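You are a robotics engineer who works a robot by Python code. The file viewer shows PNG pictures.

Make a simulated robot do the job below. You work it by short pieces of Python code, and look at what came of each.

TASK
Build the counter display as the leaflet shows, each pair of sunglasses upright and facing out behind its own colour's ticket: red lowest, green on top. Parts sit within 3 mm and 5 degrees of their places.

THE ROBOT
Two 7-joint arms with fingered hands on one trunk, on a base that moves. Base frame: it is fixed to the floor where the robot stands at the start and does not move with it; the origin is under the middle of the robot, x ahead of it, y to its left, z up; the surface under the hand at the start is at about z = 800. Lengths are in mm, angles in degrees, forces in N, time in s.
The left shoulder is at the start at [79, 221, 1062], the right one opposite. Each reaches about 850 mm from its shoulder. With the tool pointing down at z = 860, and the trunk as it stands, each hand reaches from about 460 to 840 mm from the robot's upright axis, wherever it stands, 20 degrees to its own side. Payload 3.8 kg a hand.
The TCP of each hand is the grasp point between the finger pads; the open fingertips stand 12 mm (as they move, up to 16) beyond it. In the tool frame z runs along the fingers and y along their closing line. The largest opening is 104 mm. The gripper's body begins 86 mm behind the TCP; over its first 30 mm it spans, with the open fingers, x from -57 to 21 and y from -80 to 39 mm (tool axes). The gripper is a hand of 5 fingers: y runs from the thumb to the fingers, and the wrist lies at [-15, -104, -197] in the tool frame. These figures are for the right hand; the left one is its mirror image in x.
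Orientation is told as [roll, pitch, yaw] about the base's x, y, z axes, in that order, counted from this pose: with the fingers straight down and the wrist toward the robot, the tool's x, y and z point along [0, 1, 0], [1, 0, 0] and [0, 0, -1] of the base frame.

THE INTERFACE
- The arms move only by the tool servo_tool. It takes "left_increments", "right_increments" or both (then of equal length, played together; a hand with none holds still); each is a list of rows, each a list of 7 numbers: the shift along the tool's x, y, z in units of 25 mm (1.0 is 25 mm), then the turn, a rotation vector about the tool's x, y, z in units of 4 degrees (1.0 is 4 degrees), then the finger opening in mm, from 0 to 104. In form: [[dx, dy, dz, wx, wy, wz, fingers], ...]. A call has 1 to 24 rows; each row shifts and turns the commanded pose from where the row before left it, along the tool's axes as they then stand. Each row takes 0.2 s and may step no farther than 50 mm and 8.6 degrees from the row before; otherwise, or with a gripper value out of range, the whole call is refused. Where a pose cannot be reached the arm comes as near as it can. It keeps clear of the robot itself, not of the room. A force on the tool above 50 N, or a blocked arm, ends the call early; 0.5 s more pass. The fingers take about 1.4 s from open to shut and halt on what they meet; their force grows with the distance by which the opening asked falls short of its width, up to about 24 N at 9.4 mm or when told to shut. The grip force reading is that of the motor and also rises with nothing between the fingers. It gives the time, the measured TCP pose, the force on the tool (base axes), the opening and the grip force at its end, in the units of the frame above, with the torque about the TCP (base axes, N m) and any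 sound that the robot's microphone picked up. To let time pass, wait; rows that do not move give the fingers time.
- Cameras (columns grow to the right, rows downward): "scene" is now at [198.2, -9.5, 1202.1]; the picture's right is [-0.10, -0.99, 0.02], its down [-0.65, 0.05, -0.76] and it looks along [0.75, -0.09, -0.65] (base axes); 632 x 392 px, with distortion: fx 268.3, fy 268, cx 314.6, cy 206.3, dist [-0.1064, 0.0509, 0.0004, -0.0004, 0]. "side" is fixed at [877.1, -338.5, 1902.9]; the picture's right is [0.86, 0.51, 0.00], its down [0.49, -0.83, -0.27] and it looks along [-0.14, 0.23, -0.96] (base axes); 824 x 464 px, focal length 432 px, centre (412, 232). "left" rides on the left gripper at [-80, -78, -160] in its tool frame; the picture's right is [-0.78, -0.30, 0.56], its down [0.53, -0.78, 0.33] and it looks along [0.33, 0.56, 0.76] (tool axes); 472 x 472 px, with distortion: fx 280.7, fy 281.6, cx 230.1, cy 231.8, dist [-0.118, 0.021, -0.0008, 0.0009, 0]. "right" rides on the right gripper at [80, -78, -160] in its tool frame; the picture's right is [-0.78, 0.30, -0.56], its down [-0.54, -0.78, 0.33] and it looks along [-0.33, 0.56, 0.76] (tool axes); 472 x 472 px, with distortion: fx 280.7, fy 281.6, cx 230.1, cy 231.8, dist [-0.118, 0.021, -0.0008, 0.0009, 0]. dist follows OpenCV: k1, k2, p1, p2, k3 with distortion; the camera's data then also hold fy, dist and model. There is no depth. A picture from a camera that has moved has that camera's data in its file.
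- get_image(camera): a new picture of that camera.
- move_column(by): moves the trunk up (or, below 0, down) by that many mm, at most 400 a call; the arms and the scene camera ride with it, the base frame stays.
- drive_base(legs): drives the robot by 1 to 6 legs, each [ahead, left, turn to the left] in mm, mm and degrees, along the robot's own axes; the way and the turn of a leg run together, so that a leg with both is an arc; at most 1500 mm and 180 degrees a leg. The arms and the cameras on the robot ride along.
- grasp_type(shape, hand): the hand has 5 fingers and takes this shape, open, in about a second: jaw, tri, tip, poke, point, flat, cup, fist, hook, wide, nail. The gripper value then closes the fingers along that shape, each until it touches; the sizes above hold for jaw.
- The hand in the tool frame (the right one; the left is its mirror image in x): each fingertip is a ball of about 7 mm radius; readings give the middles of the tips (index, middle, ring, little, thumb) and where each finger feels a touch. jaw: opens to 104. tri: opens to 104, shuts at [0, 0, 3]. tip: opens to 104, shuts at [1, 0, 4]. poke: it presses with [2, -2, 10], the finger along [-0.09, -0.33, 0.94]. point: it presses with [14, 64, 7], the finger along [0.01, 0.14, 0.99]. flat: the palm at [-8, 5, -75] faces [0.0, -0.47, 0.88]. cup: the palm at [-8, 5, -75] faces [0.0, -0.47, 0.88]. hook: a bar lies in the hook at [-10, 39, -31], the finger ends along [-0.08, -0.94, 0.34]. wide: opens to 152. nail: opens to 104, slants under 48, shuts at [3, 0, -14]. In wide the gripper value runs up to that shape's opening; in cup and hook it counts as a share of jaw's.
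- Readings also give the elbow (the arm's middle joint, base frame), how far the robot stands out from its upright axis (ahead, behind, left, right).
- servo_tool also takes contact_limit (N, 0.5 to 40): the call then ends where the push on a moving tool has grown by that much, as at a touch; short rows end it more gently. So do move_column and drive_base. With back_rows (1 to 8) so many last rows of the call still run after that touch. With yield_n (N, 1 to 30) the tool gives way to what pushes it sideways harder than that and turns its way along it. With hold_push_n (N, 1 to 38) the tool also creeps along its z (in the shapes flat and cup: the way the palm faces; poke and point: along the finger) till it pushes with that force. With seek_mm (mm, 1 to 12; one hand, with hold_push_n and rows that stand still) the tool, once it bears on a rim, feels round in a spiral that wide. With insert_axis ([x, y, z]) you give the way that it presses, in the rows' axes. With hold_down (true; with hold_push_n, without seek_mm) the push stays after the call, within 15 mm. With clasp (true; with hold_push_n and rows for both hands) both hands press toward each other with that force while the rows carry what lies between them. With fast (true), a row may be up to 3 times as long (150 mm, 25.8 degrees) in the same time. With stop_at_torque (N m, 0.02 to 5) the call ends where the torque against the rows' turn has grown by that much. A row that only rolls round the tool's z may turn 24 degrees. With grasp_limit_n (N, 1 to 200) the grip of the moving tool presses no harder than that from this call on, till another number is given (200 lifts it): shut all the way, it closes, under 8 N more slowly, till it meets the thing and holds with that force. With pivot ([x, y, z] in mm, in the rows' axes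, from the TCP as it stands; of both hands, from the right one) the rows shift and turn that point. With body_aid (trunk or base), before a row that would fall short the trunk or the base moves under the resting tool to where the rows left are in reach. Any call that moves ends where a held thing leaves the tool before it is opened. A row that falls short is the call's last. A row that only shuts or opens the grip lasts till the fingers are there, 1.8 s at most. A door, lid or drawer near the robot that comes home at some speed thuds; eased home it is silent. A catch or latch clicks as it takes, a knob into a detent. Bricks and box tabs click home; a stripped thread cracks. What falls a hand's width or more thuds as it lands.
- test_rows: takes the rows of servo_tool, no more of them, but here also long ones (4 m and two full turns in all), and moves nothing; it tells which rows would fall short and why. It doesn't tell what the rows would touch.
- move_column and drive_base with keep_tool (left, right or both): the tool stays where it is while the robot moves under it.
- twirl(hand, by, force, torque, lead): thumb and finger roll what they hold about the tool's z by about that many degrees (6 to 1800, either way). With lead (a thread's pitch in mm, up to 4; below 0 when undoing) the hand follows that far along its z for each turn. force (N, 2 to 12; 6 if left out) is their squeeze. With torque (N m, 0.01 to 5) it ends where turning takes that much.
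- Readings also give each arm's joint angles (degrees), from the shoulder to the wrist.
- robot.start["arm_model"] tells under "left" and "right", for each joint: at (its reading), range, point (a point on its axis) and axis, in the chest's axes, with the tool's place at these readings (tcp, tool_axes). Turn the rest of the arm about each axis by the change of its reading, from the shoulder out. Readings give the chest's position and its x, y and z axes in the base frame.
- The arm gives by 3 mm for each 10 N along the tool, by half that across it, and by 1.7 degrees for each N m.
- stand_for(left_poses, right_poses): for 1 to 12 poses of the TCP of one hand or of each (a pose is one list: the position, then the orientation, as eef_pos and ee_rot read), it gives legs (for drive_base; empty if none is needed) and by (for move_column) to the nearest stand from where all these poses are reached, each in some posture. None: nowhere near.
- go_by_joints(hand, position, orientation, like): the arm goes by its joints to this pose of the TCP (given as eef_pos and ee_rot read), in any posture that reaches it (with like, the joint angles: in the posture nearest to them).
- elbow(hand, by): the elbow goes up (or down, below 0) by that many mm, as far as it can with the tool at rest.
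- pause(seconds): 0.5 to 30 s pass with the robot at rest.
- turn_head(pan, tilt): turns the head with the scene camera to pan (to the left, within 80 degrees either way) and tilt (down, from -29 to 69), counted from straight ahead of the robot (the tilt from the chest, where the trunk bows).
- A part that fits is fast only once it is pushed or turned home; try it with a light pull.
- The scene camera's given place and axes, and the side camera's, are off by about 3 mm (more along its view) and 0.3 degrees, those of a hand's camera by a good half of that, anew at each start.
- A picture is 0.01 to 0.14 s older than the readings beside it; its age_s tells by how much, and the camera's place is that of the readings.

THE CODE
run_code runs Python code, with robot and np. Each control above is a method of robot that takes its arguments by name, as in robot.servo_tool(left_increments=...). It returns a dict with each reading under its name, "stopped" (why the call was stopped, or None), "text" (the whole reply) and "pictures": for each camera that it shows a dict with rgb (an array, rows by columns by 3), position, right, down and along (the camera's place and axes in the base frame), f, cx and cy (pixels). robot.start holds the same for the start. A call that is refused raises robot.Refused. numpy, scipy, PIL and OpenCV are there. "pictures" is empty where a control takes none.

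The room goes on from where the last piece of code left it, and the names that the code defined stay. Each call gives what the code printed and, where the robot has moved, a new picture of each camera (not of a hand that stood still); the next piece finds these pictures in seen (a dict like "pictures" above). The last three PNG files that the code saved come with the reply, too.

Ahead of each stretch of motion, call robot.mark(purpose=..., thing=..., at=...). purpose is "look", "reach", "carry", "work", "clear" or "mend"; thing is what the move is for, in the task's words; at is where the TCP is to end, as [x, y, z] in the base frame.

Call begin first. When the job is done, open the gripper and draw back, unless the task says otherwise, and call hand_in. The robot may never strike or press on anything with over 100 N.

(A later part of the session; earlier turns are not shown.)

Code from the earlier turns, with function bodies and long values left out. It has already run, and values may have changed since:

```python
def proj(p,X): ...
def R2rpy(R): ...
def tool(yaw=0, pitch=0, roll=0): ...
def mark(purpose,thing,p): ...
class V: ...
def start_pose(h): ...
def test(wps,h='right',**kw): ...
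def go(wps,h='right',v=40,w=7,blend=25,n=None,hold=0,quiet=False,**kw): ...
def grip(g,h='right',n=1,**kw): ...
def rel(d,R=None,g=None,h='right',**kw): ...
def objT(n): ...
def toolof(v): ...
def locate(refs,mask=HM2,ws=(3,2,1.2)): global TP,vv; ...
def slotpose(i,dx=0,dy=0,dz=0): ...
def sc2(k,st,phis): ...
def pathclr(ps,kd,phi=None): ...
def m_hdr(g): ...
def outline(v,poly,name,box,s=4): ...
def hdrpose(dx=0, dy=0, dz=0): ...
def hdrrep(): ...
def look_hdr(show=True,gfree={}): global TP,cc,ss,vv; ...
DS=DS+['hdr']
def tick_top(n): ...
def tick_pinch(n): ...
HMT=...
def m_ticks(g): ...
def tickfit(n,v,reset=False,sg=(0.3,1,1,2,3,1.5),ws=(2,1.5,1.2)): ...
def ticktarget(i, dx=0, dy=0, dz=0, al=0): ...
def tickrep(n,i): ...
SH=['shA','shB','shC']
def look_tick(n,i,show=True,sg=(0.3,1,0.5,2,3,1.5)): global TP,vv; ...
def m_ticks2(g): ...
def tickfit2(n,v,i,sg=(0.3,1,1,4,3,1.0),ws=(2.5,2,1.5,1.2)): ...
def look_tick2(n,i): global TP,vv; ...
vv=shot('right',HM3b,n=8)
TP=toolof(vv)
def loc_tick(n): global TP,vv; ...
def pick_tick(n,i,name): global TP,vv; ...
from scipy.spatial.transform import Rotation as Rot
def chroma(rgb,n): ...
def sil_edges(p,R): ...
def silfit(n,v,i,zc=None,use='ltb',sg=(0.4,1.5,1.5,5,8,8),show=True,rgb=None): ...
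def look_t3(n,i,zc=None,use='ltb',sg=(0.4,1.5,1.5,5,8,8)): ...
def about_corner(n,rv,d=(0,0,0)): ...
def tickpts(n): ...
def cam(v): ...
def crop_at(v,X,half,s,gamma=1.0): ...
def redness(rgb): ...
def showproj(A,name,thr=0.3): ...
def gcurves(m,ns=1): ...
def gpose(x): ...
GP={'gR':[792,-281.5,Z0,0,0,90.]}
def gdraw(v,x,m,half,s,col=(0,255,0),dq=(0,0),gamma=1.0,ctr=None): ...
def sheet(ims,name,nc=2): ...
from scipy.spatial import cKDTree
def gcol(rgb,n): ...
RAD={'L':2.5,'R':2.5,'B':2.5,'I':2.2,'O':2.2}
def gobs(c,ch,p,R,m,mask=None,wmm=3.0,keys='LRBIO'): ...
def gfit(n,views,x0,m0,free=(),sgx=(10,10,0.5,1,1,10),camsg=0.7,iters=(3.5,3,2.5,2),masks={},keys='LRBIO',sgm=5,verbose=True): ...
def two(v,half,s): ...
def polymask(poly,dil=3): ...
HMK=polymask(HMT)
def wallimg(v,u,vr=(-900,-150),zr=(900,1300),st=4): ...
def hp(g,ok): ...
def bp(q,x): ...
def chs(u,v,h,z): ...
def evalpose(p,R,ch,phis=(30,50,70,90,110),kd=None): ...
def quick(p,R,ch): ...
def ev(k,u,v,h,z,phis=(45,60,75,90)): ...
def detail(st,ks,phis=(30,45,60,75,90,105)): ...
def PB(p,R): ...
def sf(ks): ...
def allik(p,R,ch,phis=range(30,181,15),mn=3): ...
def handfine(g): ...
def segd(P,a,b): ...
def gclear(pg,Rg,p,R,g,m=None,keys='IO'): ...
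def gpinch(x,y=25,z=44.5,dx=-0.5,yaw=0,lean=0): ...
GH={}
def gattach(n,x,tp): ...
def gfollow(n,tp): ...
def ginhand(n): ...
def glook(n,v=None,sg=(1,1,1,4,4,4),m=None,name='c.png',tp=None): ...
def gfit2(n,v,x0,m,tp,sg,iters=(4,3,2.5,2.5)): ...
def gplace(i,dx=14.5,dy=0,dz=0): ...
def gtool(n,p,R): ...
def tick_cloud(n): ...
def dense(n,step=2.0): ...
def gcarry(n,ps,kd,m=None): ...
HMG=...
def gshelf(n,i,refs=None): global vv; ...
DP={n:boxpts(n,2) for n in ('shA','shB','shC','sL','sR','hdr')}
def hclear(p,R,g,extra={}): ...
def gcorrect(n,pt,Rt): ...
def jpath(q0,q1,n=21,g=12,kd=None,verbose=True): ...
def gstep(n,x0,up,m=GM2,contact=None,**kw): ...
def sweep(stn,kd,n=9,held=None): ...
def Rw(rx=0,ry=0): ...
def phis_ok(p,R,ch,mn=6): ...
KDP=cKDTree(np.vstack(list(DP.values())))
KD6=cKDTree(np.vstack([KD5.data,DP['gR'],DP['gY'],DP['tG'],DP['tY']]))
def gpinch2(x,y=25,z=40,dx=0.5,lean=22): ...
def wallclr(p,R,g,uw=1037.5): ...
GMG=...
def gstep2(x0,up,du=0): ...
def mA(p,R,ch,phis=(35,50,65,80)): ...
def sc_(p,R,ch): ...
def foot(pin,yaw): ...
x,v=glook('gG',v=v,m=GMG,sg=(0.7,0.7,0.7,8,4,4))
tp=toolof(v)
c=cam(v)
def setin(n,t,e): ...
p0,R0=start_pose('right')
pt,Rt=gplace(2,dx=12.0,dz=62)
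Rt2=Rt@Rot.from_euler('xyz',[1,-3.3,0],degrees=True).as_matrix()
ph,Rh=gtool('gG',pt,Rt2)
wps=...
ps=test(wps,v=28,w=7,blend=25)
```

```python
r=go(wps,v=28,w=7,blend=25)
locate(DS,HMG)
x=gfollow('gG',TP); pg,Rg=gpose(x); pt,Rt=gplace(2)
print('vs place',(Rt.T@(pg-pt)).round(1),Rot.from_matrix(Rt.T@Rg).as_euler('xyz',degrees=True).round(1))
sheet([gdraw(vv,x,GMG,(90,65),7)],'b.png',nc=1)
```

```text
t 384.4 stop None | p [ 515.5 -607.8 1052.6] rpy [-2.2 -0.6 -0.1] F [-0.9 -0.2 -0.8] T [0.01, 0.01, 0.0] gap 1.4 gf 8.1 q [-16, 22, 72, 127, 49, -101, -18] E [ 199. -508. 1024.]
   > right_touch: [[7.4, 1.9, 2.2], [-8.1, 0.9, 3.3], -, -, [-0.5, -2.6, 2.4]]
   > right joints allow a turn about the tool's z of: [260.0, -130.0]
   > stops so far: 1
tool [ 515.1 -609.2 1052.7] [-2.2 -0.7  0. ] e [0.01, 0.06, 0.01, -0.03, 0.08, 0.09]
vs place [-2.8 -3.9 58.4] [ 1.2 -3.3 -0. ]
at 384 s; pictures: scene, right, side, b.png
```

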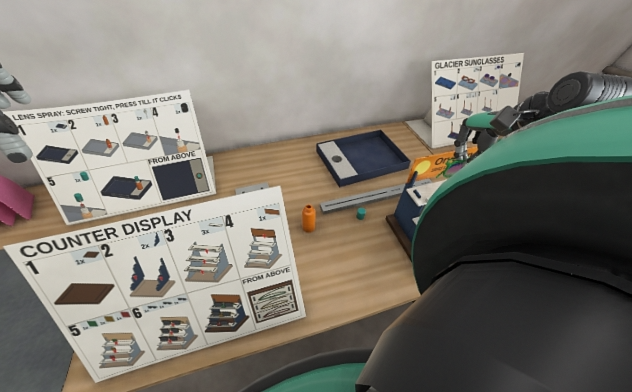

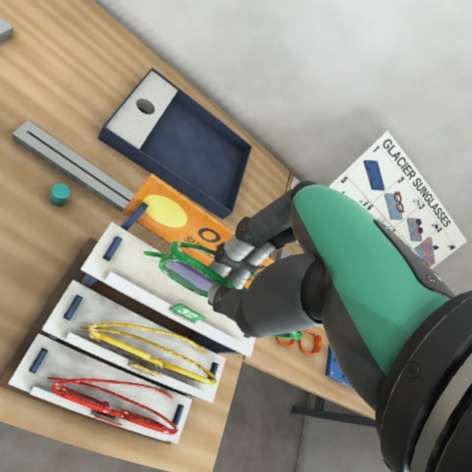

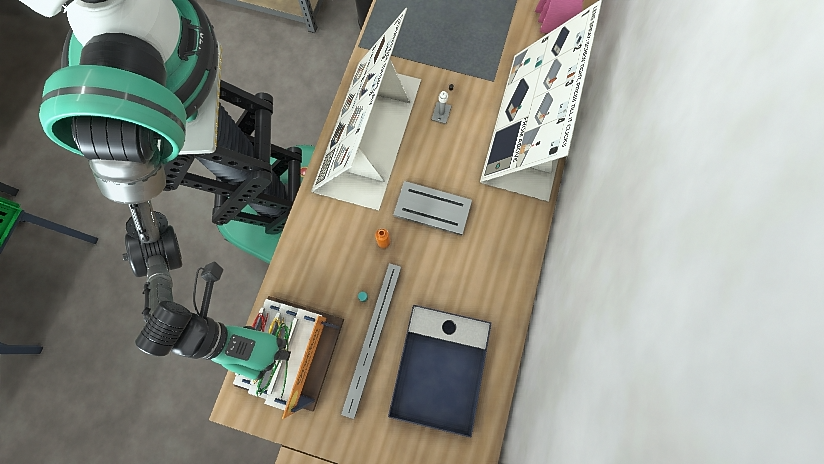

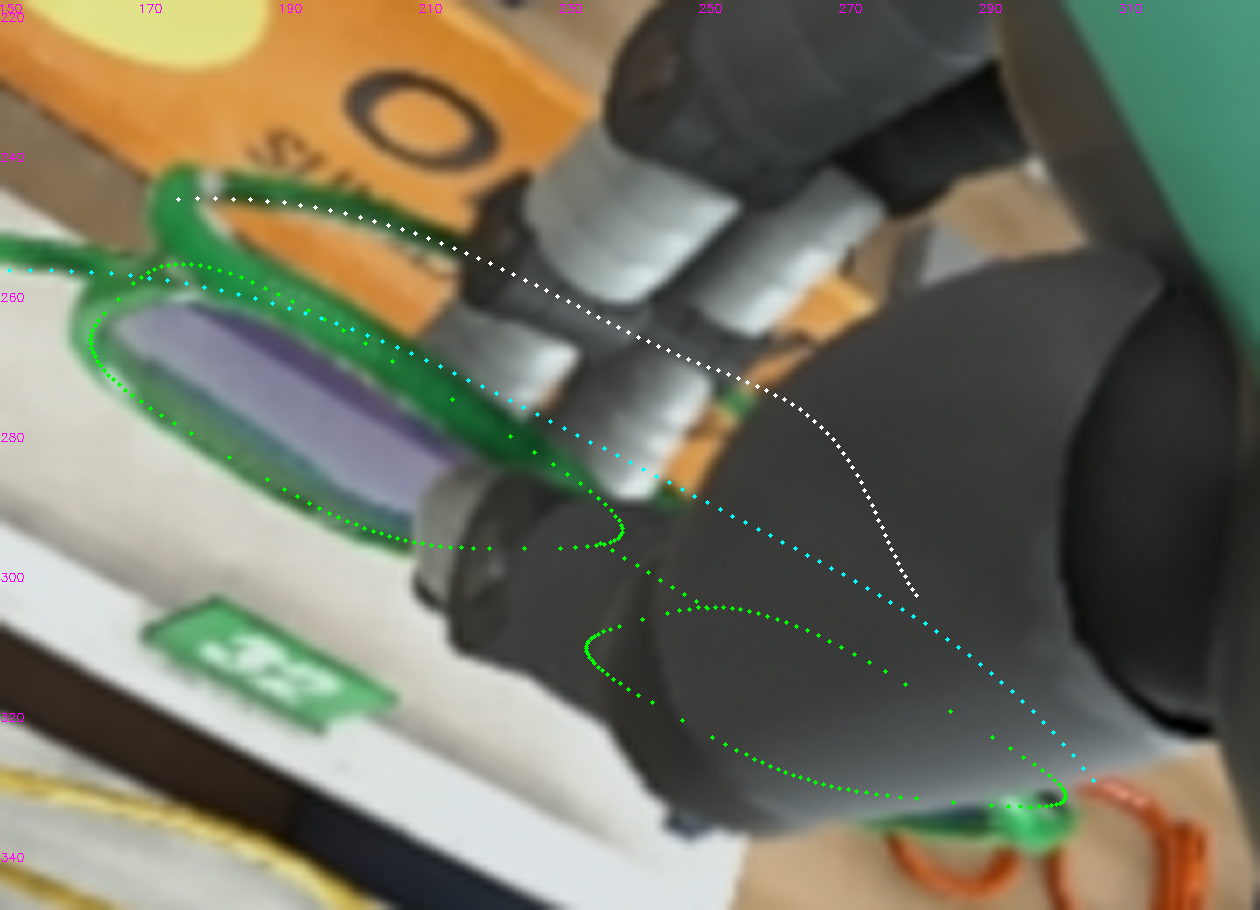

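```python
setin('gG',[0,25,44],[7,-2.8,0.0])
x,_=glook('gG',v=vv,tp=TP,m=GMG,sg=(0.7,0.5,0.7,2,2,2))
pg,Rg=gpose(x); pt,Rt=gplace(2)
print('vs place',(Rt.T@(pg-pt)).round(1),Rot.from_matrix(Rt.T@Rg).as_euler('xyz',degrees=True).round(1))
print([k for k in DS] if hasattr(DS,'__iter__') else DS)
print(SH)
```

```text
gG obs 18 ILO rms 0.15 pose [517.3, -633.0, 1008.0, 1.8, -4.1, -1.9] sd [0.4, 0.6, 0.7, 1.3, 0.5, 0.6]
('tool in glasses', [0.2, 25.1, 44.0], 'rot', [4.0, -3.4, -2.1])
vs place [-3.4 -3.7 58.2] [ 1.7 -4.  -2.4]
['base', 'sL', 'sR', 'shA', 'shB', 'shC', 'hold2', 'hdr']
['shA', 'shB', 'shC']
at 384 s; pictures: c.png
```

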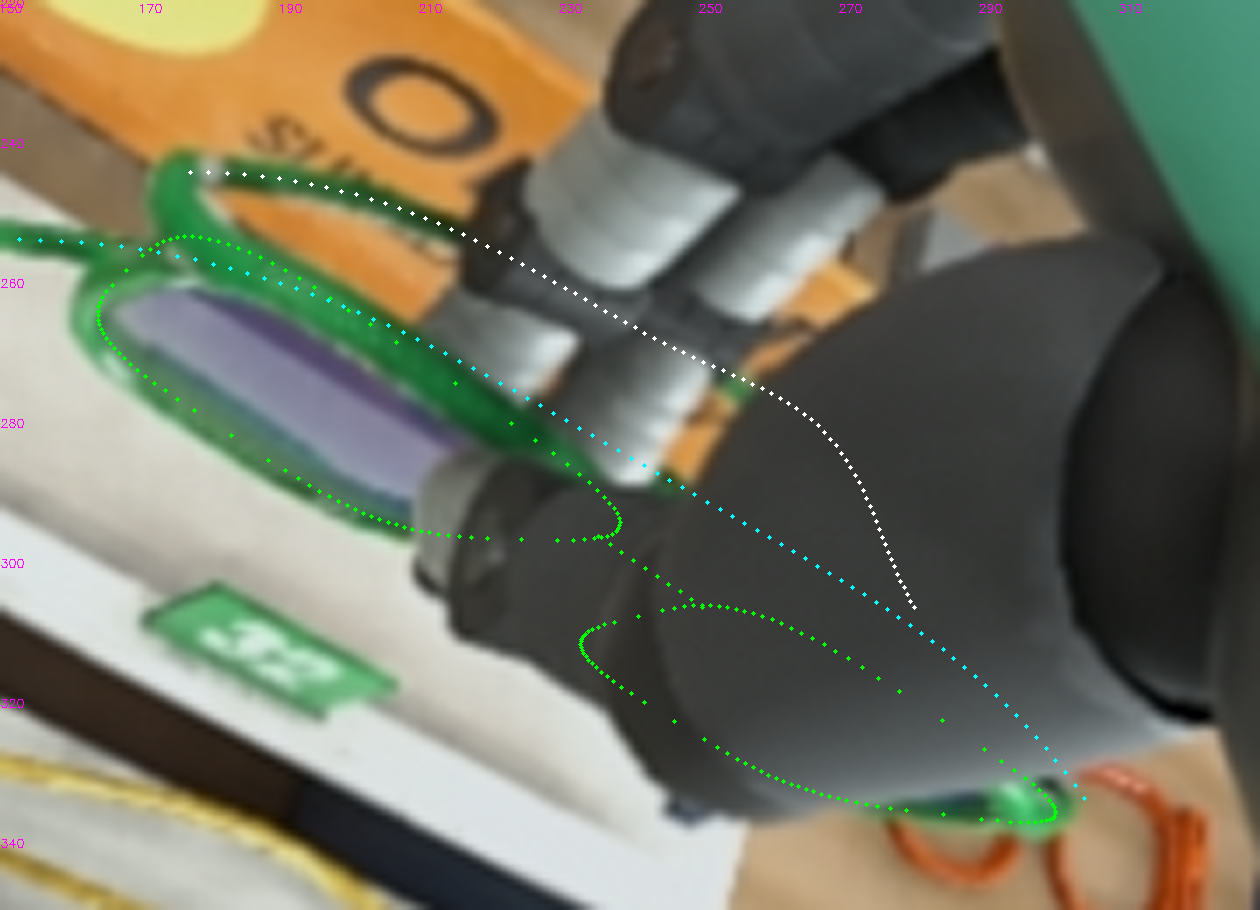

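```python
setin('gG',[0.1,25.1,44],[5.5,-3.0,-1.2])
Rt2=Rt@Rot.from_euler('xyz',[1,-3.5,0],degrees=True).as_matrix()
for dz,dx in ((30,13),(12,13.5),(6,14),(0,14.5)):
    pt_,_=gplace(2,dx=dx,dz=dz); a,b=gtool('gG',pt_,Rt2); print(dz,a.round(1),R2rpy(b),hclear(a,b,0),hclear(a,b,8),hclear(a,b,10))
    gcarry('gG',[(a,b,0)],KDP,GMG)
pt_,_=gplace(2,dx=13.5,dz=12); pc,Rc=gcorrect('gG',pt_,Rt2); p0,R0=start_pose('right'); print(pc-p0)
ps=test([(p0+(pc-p0)*[0.5,1,0.4],Rc,0),(pc,Rc,0)],v=8,w=3,blend=8)
```

```text
30 [ 516.3 -605.  1024.2] [-4.4 -0.6  1.5] {'hdr': 19.6} {'hdr': 17.7} {'hdr': 17.3}
glasses clearance [7]
12 [ 516.9 -605.  1006.2] [-4.4 -0.6  1.5] {'hdr': 10.4, 'tG': 20.2} {'hdr': 7.6, 'tG': 20.7} {'hdr': 6.9, 'tG': 20.9}
glasses clearance [3]
6 [ 517.4 -605.  1000.2] [-4.4 -0.6  1.5] {'hdr': 9.5, 'tG': 14.6} {'hdr': 6.7, 'tG': 15.1} {'hdr': 6.0, 'tG': 15.3}
glasses clearance [3]
0 [ 517.9 -605.   994.3] [-4.4 -0.6  1.5] {'hdr': 9.8, 'tG': 9.3} {'hdr': 7.3, 'tG': 9.8} {'hdr': 6.7, 'tG': 10.0}
glasses clearance [3]
[  1.8   4.3 -46.4]
8 rows: every row is in reach
at 384 s; pictures: scene, side
```

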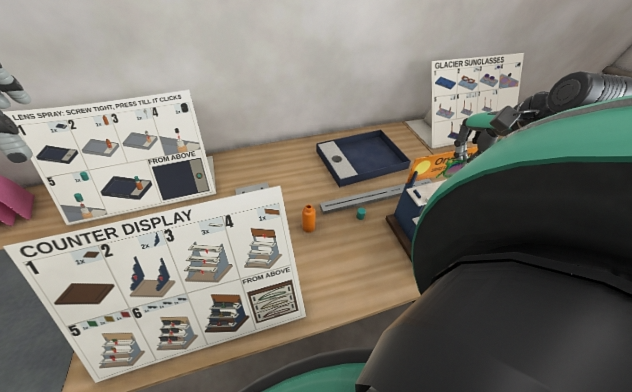

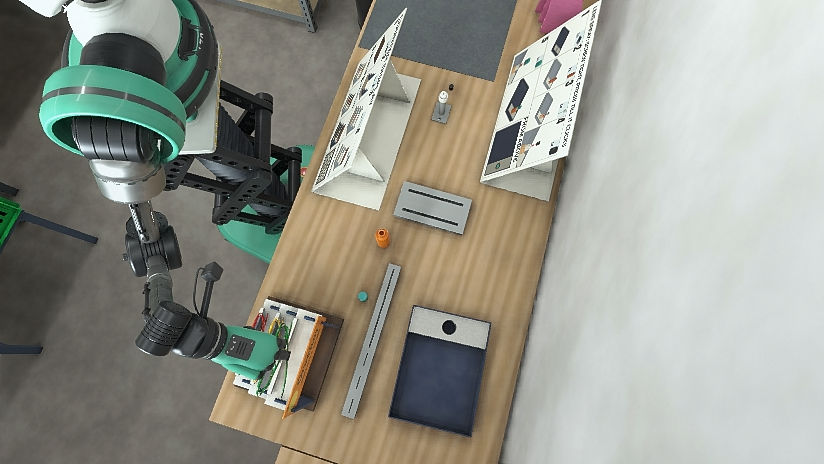

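```python
def gparts(p,R,m=GMG):
    C=gcurves(m,2); o={}
    for n,X in DP.items():
        kd=cKDTree(X)
        for k,Y in C.items():
            dd=kd.query(Y@R.T+p)[0].min()-RAD[k]
            if dd<9: o[n+':'+k]=round(float(dd),1)
    return o
for dz,dx in ((45,12.5),(30,13),(20,13),(12,13.5),(6,14),(0,14.5)):
    pt_,_=gplace(2,dx=dx,dz=dz); print(dz,gparts(pt_,Rt2))
print(gparts(*gplace(2)))
print(objT('hdr'),objT('shC'),slotpose(2))
```

```text
45 {}
30 {'tG:L': 7.4, 'tG:R': 7.1}
20 {'shC:R': 8.9, 'tG:L': 5.2, 'tG:R': 5.2}
12 {'shC:L': 4.1, 'shC:R': 3.7, 'tG:L': 5.3, 'tG:R': 5.3}
6 {'shC:L': 3.5, 'shC:R': 3.4, 'shC:I': 8.1, 'tG:L': 5.4, 'tG:R': 5.3}
0 {'shC:L': 3.6, 'shC:R': 3.6, 'shC:O': 5.8, 'tG:L': 5.5, 'tG:R': 5.4, 'tG:B': 8.6}
{'shC:L': 4.1, 'shC:R': 4.1, 'shC:O': 5.4, 'tG:L': 7.1, 'tG:R': 7.1}
(array([ 571.5, -629.5,  957.1]), array([[ 1., -0.,  0.],
       [ 0.,  1.,  0.],
       [-0., -0.,  1.]])) (array([ 533.5, -629. ,  943.6]), array([[ 1., -0., -0.],
       [ 0.,  1., -0.],
       [ 0.,  0.,  1.]])) (array([ 510.4, -629.3,  957.5]), array([[ 1., -0., -0.],
       [ 0.,  1., -0.],
       [ 0.,  0.,  1.]]))
at 384 s; pictures: none, as the robot has not moved
```

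```python
mark('carry','green sunglasses',[518,-605,994])
r=go([(p0+(pc-p0)*[0.6,1,0.4],Rc,0),(pc,Rc,0)],v=8,w=3,blend=8,contact_limit=3)
locate(DS,HMG)
x=gfollow('gG',TP); pg,Rg=gpose(x); pt,Rt=gplace(2)
print('follow vs place',(Rt.T@(pg-pt)).round(1),Rot.from_matrix(Rt.T@Rg).as_euler('xyz',degrees=True).round(1))
sheet([gdraw(vv,x,GMG,(90,65),7)],'b.png',nc=1)
keep=GH['gG']
x,_=glook('gG',v=vv,tp=TP,m=GMG,sg=(0.7,0.5,0.7,2,2,2))
pg,Rg=gpose(x)
print('fit vs place',(Rt.T@(pg-pt)).round(1),Rot.from_matrix(Rt.T@Rg).as_euler('xyz',degrees=True).round(1))
```

```text
t 386.8 stop None | p [ 517.9 -601.7 1008.4] rpy [-4.6 -0.7  1.4] F [ 0.5  1.3 -0.8] T [0.01, -0.0, 0.01] gap 0.0 gf 8.3 q [-18, 16, 68, 128, 45, -94, -22] E [ 175. -480. 1013.]
   > right_touch: [[8.4, 1.1, 2.7], [-8.5, 2.1, 3.6], -, -, [0.4, -2.3, 1.5]]
   > right joints allow a turn about the tool's z of: [260.0, -150.0]
   > stops so far: 1
tool [ 517.2 -603.4 1008.5] [-4.6 -0.8  1.5] e [0.73, 0.5, 0.12, -0.03, 0.04, -0.01]
follow vs place [-0.5  1.4 14.3] [ 0.7 -3.7  0.1]
gG obs 18 ILO rms 0.18 pose [519.9, -629.5, 965.1, -1.3, -2.8, 1.7] sd [0.4, 0.5, 0.7, 1.3, 0.5, 0.6]
('tool in glasses', [0.3, 25.2, 44.0], 'rot', [3.4, -2.1, 0.0])
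fit vs place [-1.  -0.3 15.2] [-1.4 -2.7  1.2]
at 387 s; pictures: scene, right, side, b.png, c.png
```

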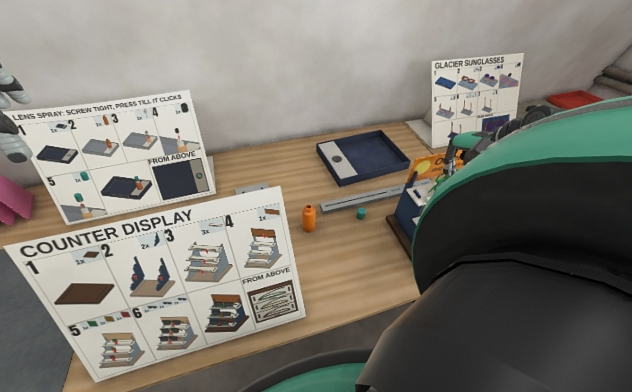

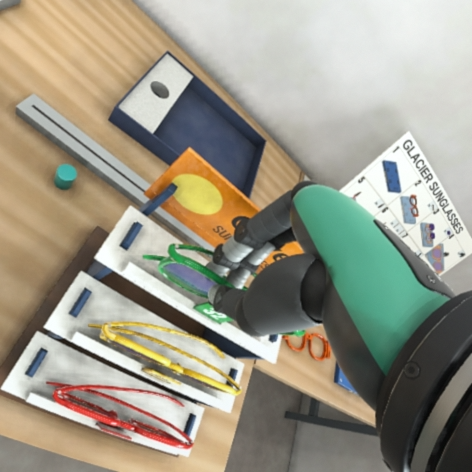

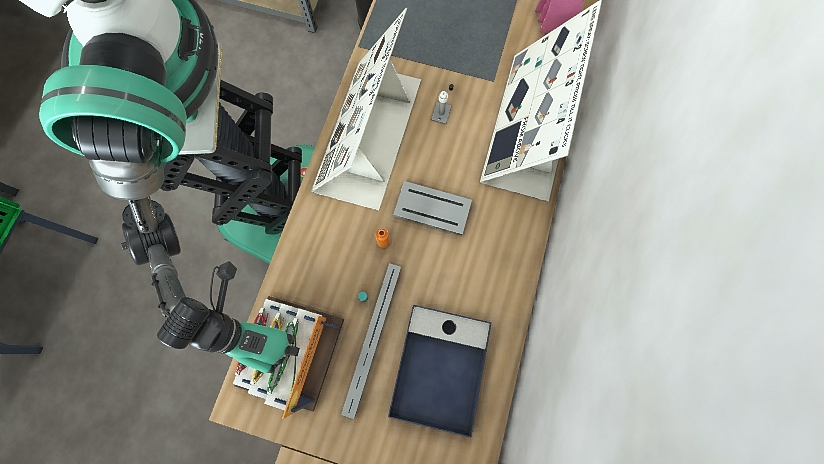

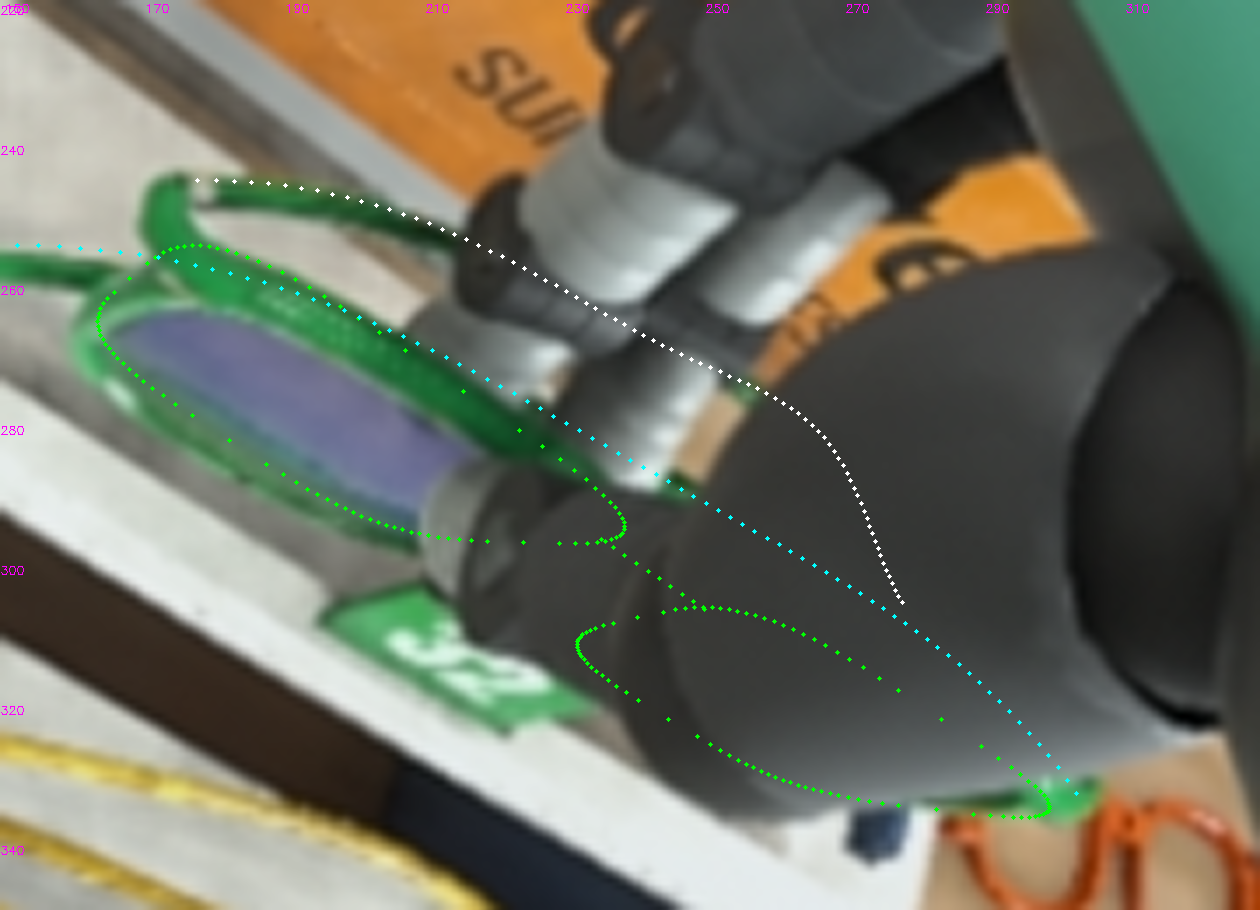

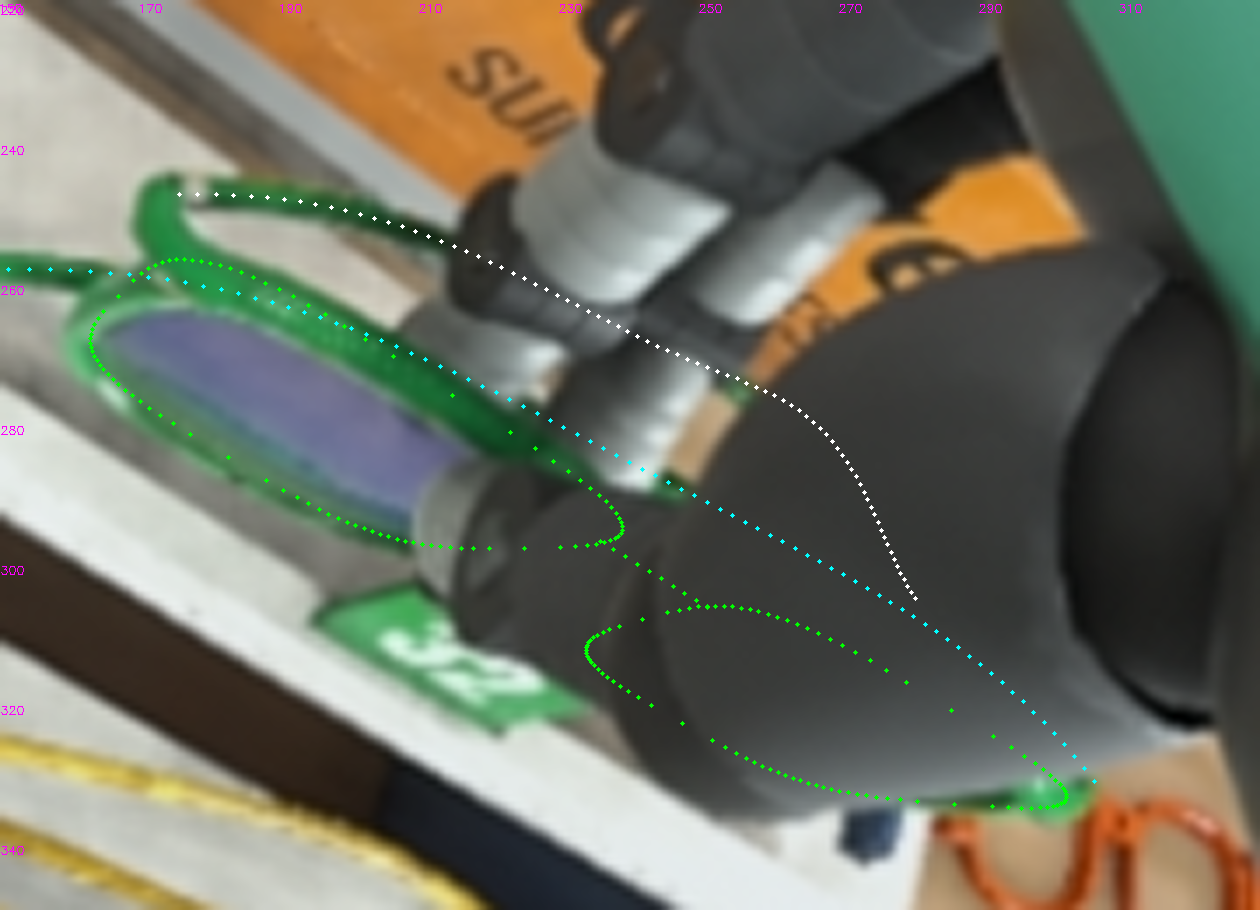

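```python
setin('gG',[0.2,25.2,44],[4.0,-2.2,0.3])
Rt2=Rt@Rot.from_euler('xyz',[0.3,-2.5,0],degrees=True).as_matrix()
pt_,_=gplace(2,dx=14.5,dz=-0.6); a,b=gtool('gG',pt_,Rt2); print(a.round(1),R2rpy(b),hclear(a,b,0),hclear(a,b,10))
pc,Rc=gcorrect('gG',pt_,Rt2); p0,R0=start_pose('right'); print((pc-p0).round(1))
r=go([(p0+(pc-p0)*[1,1,0.45],Rc,0),(pc,Rc,0)],v=4,w=2,blend=3,contact_limit=1.5)
locate(DS,HMG)
x,_=glook('gG',v=vv,tp=TP,m=GMG,sg=(0.7,0.5,0.7,2,2,2))
pg,Rg=gpose(x)
print('fit vs place',(Rt.T@(pg-pt)).round(1),Rot.from_matrix(Rt.T@Rg).as_euler('xyz',degrees=True).round(1))
```

```text
[ 518.8 -604.3  993.4] [-3.6 -0.5  0. ] {'shC': 24.9, 'hdr': 9.2, 'tG': 9.1} {'shC': 24.7, 'hdr': 6.2, 'tG': 9.7}
[  1.6  -0.9 -15.1]
t 388.3 stop None | p [ 518.4 -603.3  994.8] rpy [-3.5 -0.5 -0. ] F [-0.6 -0.1  1.2] T [0.01, 0.01, -0.02] gap 0.0 gf 8.4 q [-18, 15, 68, 126, 44, -92, -22] E [ 171. -473. 1011.]
   > right_touch: [[8.6, 2.3, 1.5], [-9.2, 0.5, 3.4], -, -, [-0.8, -2.2, 2.5]]
   > right joints allow a turn about the tool's z of: [260.0, -170.0]
   > stops so far: 1
tool [ 518.4 -604.3  993.8] [-3.4 -0.6 -0. ] e [0.13, 1.15, 0.38, -0.01, 0.09, 0.05]
gG obs 18 ILO rms 0.28 pose [519.8, -629.0, 949.5, 0.8, -2.9, -1.2] sd [0.4, 0.5, 0.7, 1.2, 0.5, 0.6]
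('tool in glasses', [0.3, 25.3, 44.0], 'rot', [4.2, -2.2, -1.3])
fit vs place [-1.1  0.2 -0.4] [ 0.7 -2.7 -1.7]
at 388 s; pictures: scene, right, side, c.png
```

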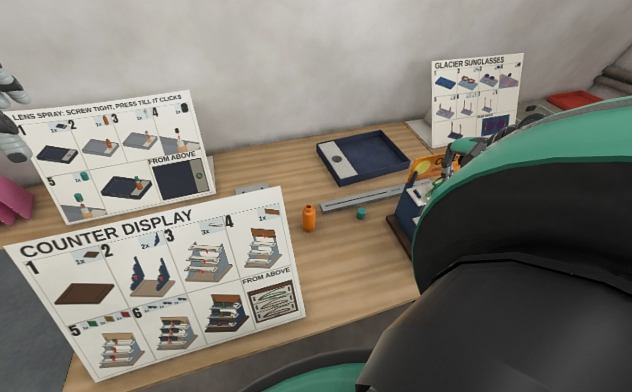

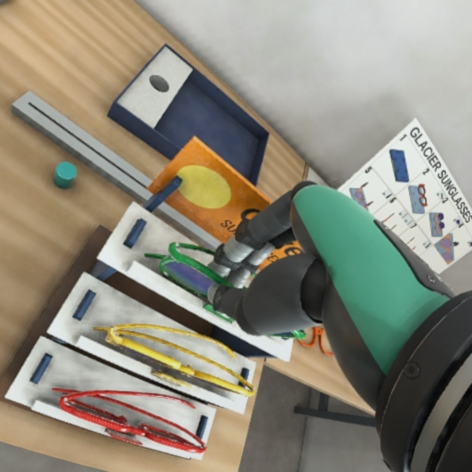

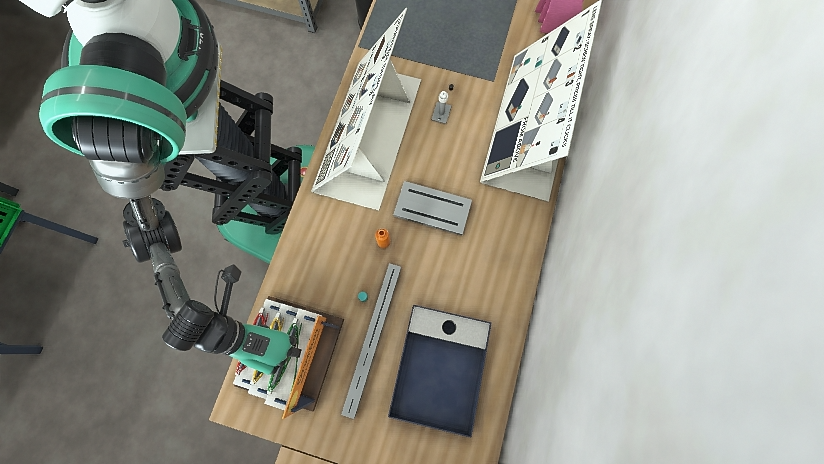

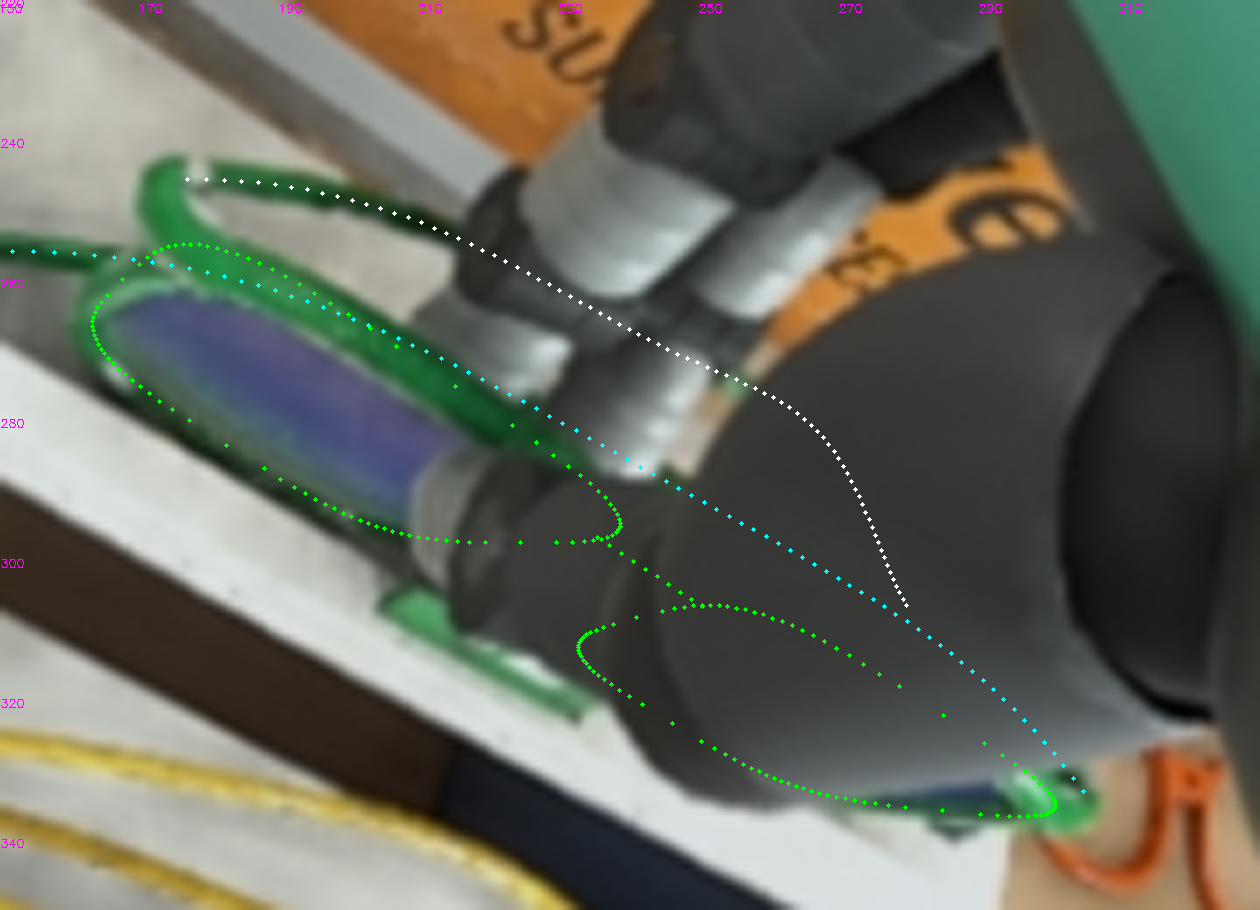

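```python
r=rel([0.6,0,-1.3],v=2,contact_limit=1.5)
mark('clear','green sunglasses',[518,-604,993])
r=grip(9,n=2)
locate(DS,HMG)
x0=np.r_[pt,0,0,np.degrees(np.arctan2(Rt[1,0],Rt[0,0]))]
x,_,dq=gfit('gG',[vv],x0,GMG,sgx=(5,5,1,.5,.5,3),camsg=0.05,masks={0:HMK},iters=(4,3,2.5))
pg,Rg=gpose(x)
print('fit vs place',(Rt.T@(pg-pt)).round(1),Rot.from_matrix(Rt.T@Rg).as_euler('xyz',degrees=True).round(1))
print('tool in glasses',(Rg.T@(TP[0]-pg)).round(1))
sheet([gdraw(vv,x,GMG,(90,65),7)],'c.png',nc=1)
```

```text
t 389.1 stop None | p [ 517.8 -602.1  993.3] rpy [-3.5 -0.5 -0. ] F [ 0.4 -0.8  0. ] T [-0.0, -0.01, 0.05] gap 0.0 gf 7.8 q [-18, 15, 67, 126, 44, -92, -22] E [ 173. -472. 1011.]
   > right_touch: [[7.8, 1.8, 2.3], [-8.5, 1.1, 2.9], -, -, [0.8, -2.1, 2.1]]
   > right joints allow a turn about the tool's z of: [260.0, -170.0]
   > stops so far: 1
t 390.8 stop None | p [ 517.8 -602.1  993.5] rpy [-3.5 -0.6  0. ] F [0.5 0.1 0.6] T [-0.03, 0.05, -0.01] gap 9.3 gf 0.2 q [-18, 15, 68, 126, 44, -92, -22] E [ 173. -472. 1011.]
   > right_mean force: [0.01, -0.09, -0.15]
   > right joints allow a turn about the tool's z of: [260.0, -170.0]
   > stops so far: 1
   tips [[9.3, 10.9, 3.9], [-8.6, 11.8, 4.2], [-24.8, -6.7, -55.8], [-36.0, -9.8, -63.3], [0.3, -12.0, 2.8]]
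tool [ 519.  -603.5  993.1] [-3.4 -0.6 -0.1] e [0.59, 1.07, 0.32, -0.13, 0.02, 0.06]
gG obs [16] rms 0.21 pose [519.44, -630.03, 949.73, 0.02, -0.14, -0.65] sd [0.55, 0.7, 0.97, 0.49, 0.43, 0.63] dq [[-0.0, 0.0]]
fit vs place [-1.4 -0.9 -0.1] [-0.1  0.  -1.1]
tool in glasses [-0.6 26.5 43.4]
at 391 s; pictures: scene, right, side, c.png
```

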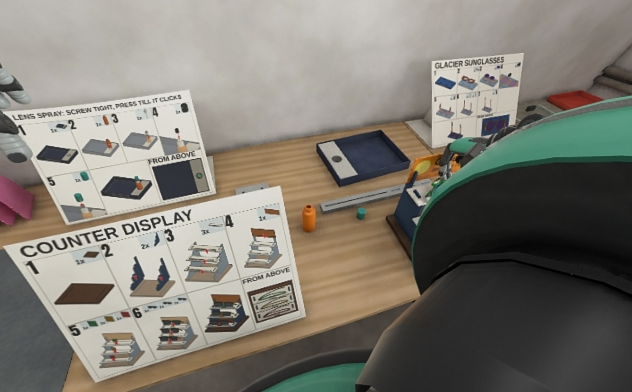

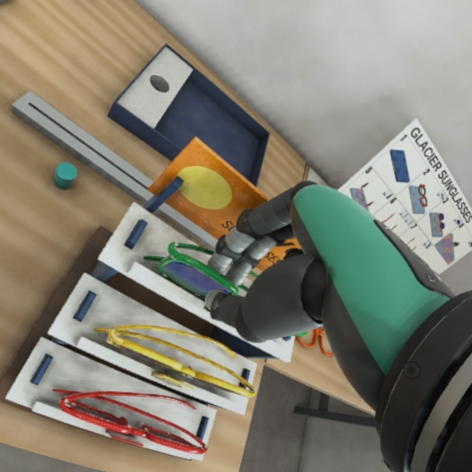

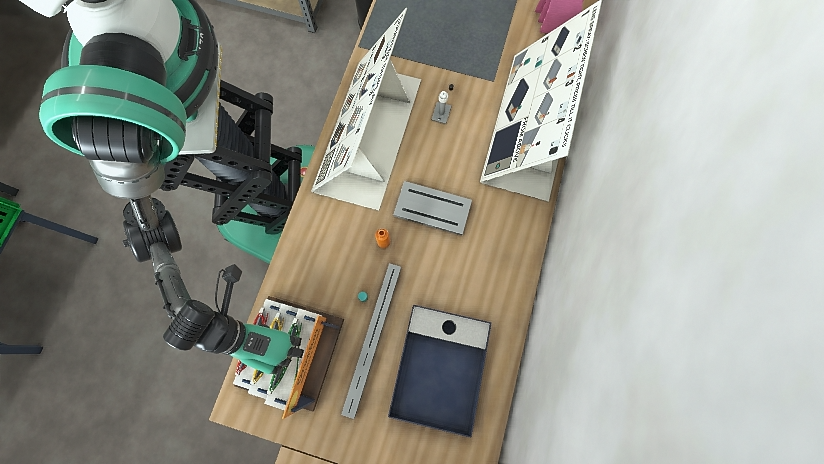

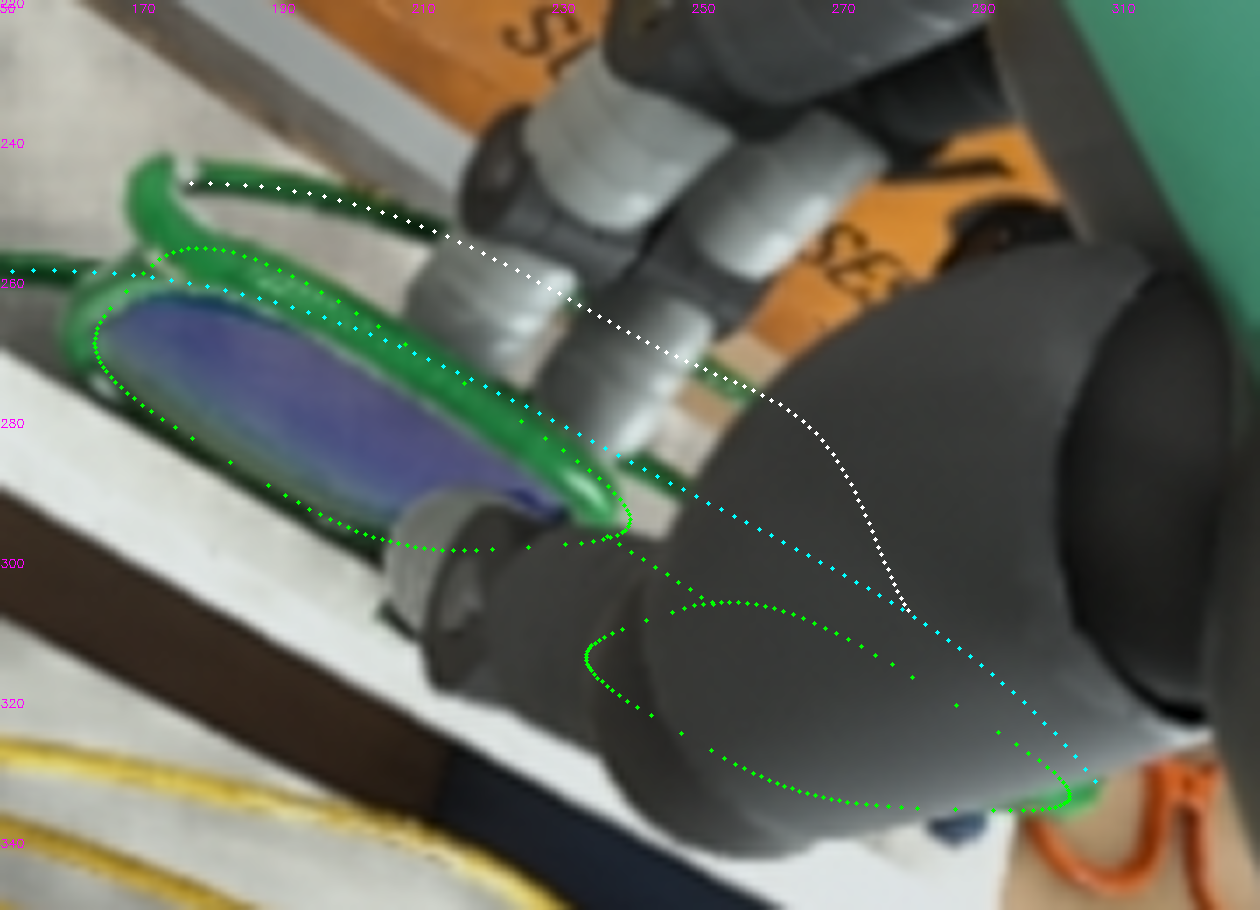

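```python
p0,R0=start_pose('right')
wps=[(p0+[1.0,0,6],R0,9),(p0+[1.0,0,20],R0,9),(p0+[-8,0,50],R0,9)]
ps=test(wps,v=5,w=3,blend=4)
for p,R,g in ps: print(hclear(p+(TP[0]-p0),R,g),end=' ')
mark('clear','green sunglasses',p0+[-8,0,50])
r=go(wps,v=5,w=3,blend=4,contact_limit=3)
locate(DS,HMG)
x,_,dq=gfit('gG',[vv],x0,GMG,sgx=(5,5,1,.5,.5,3),camsg=0.05,masks={0:HMK},iters=(4,3,2.5))
pg,Rg=gpose(x)
print('fit vs place',(Rt.T@(pg-pt)).round(1),Rot.from_matrix(Rt.T@Rg).as_euler('xyz',degrees=True).round(1))
sheet([gdraw(vv,x0,GMG,(90,65),7)],'c.png',nc=1)
```

```text
12 rows: every row is in reach
{'hdr': 5.5, 'tG': 11.4} {'hdr': 4.1, 'tG': 14.9} {'hdr': 3.8, 'tG': 19.3} {'hdr': 5.2, 'tG': 24.0} {'hdr': 8.3} {'hdr': 12.5} {'hdr': 17.1} {'hdr': 21.0} {'hdr': 24.7} {} {} {} t 393.5 stop None | p [ 510.9 -604.1 1041.5] rpy [-3.5 -0.6  0. ] F [-0.1  0.2 -0.1] T [0.01, 0.01, -0.02] gap 9.3 gf 0.1 q [-17, 20, 72, 129, 47, -100, -18] E [ 186. -493. 1021.]
   > right joints allow a turn about the tool's z of: [260.0, -130.0]
   > stops so far: 1
tool [ 510.9 -605.1 1041.6] [-3.4 -0.6 -0.1] e [0.5, 0.59, -0.88, -0.06, 0.09, 0.01]
gG obs [31] rms 0.23 pose [519.24, -628.61, 949.58, 0.05, -0.24, -0.44] sd [0.46, 0.65, 0.97, 0.49, 0.44, 0.37] dq [[-0.0, -0.0]]
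fit vs place [-1.6  0.5 -0.3] [-0.1 -0.1 -0.9]
at 394 s; pictures: scene, right, side, c.png
```

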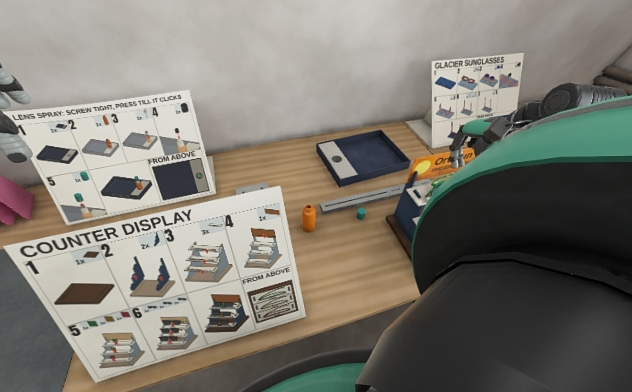

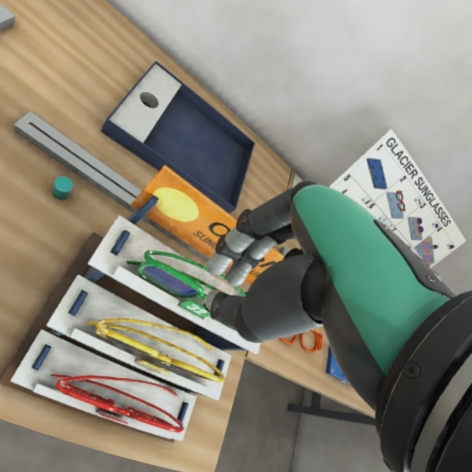

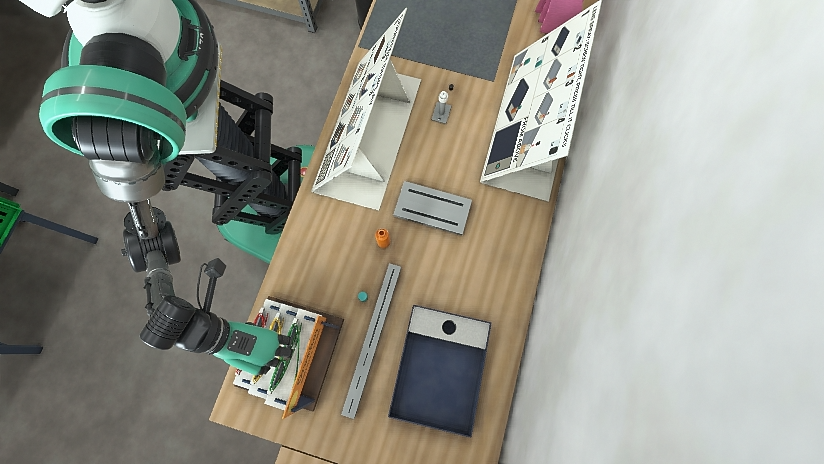

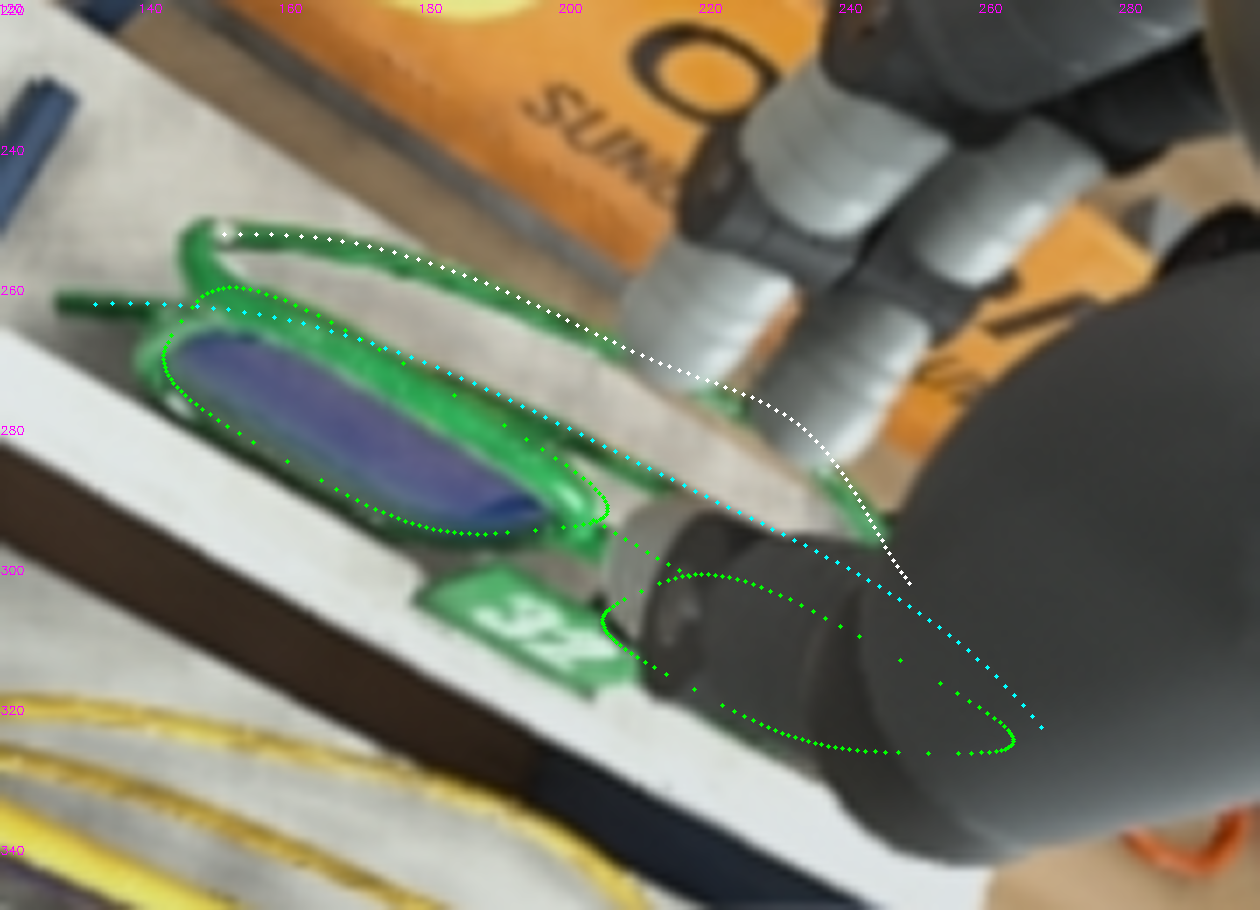

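```python
GP['gG']=x.copy()
c=cam(vv); Rc=np.array([c['right'],c['down'],c['along']]); tp=toolof(vv)
def simcam(p,R):
    D=R@tp[1].T; c2=dict(c); c2['position']=p+D@(np.array(c['position'])-tp[0])
    for k in ('right','down','along'): c2[k]=D@np.array(c[k])
    return c2
C=np.vstack(list(gcurves(GMG).values()))
for p,R in [([500,-680,1100],tool(0,0)),([500,-660,1120],tool(0,0)),([510,-680,1120],tool(-10,0)),([520,-660,1130],tool(-10,0)),([520,-650,1130],tool(-15,0)),([490,-690,1090],tool(-10,0)),([530,-680,1130],tool(-15,0))]:
    c2=simcam(np.array(p,float),R); o=[]
    for i in range(3):
        a,b=gplace(i); q=proj(c2,C@b.T+a); ins=(q>4).all(1)&(q<467).all(1); qi=q[ins].astype(int)
        o.append((round(ins.mean(),2),round(float((HMT[qi[:,1],qi[:,0]]>0).mean()),2),q.min(0).round().tolist(),q.max(0).round().tolist()))
    print(p,R2rpy(R),o); test([(np.array(p,float),R,40)],v=25,w=6)
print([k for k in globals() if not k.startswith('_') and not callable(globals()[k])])
```

```text
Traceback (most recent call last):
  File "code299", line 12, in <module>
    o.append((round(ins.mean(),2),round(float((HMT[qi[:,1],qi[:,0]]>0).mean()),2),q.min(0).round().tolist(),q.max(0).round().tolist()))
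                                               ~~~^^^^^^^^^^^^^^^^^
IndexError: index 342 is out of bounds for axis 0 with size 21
at 394 s; pictures: none, as the robot has not moved
```

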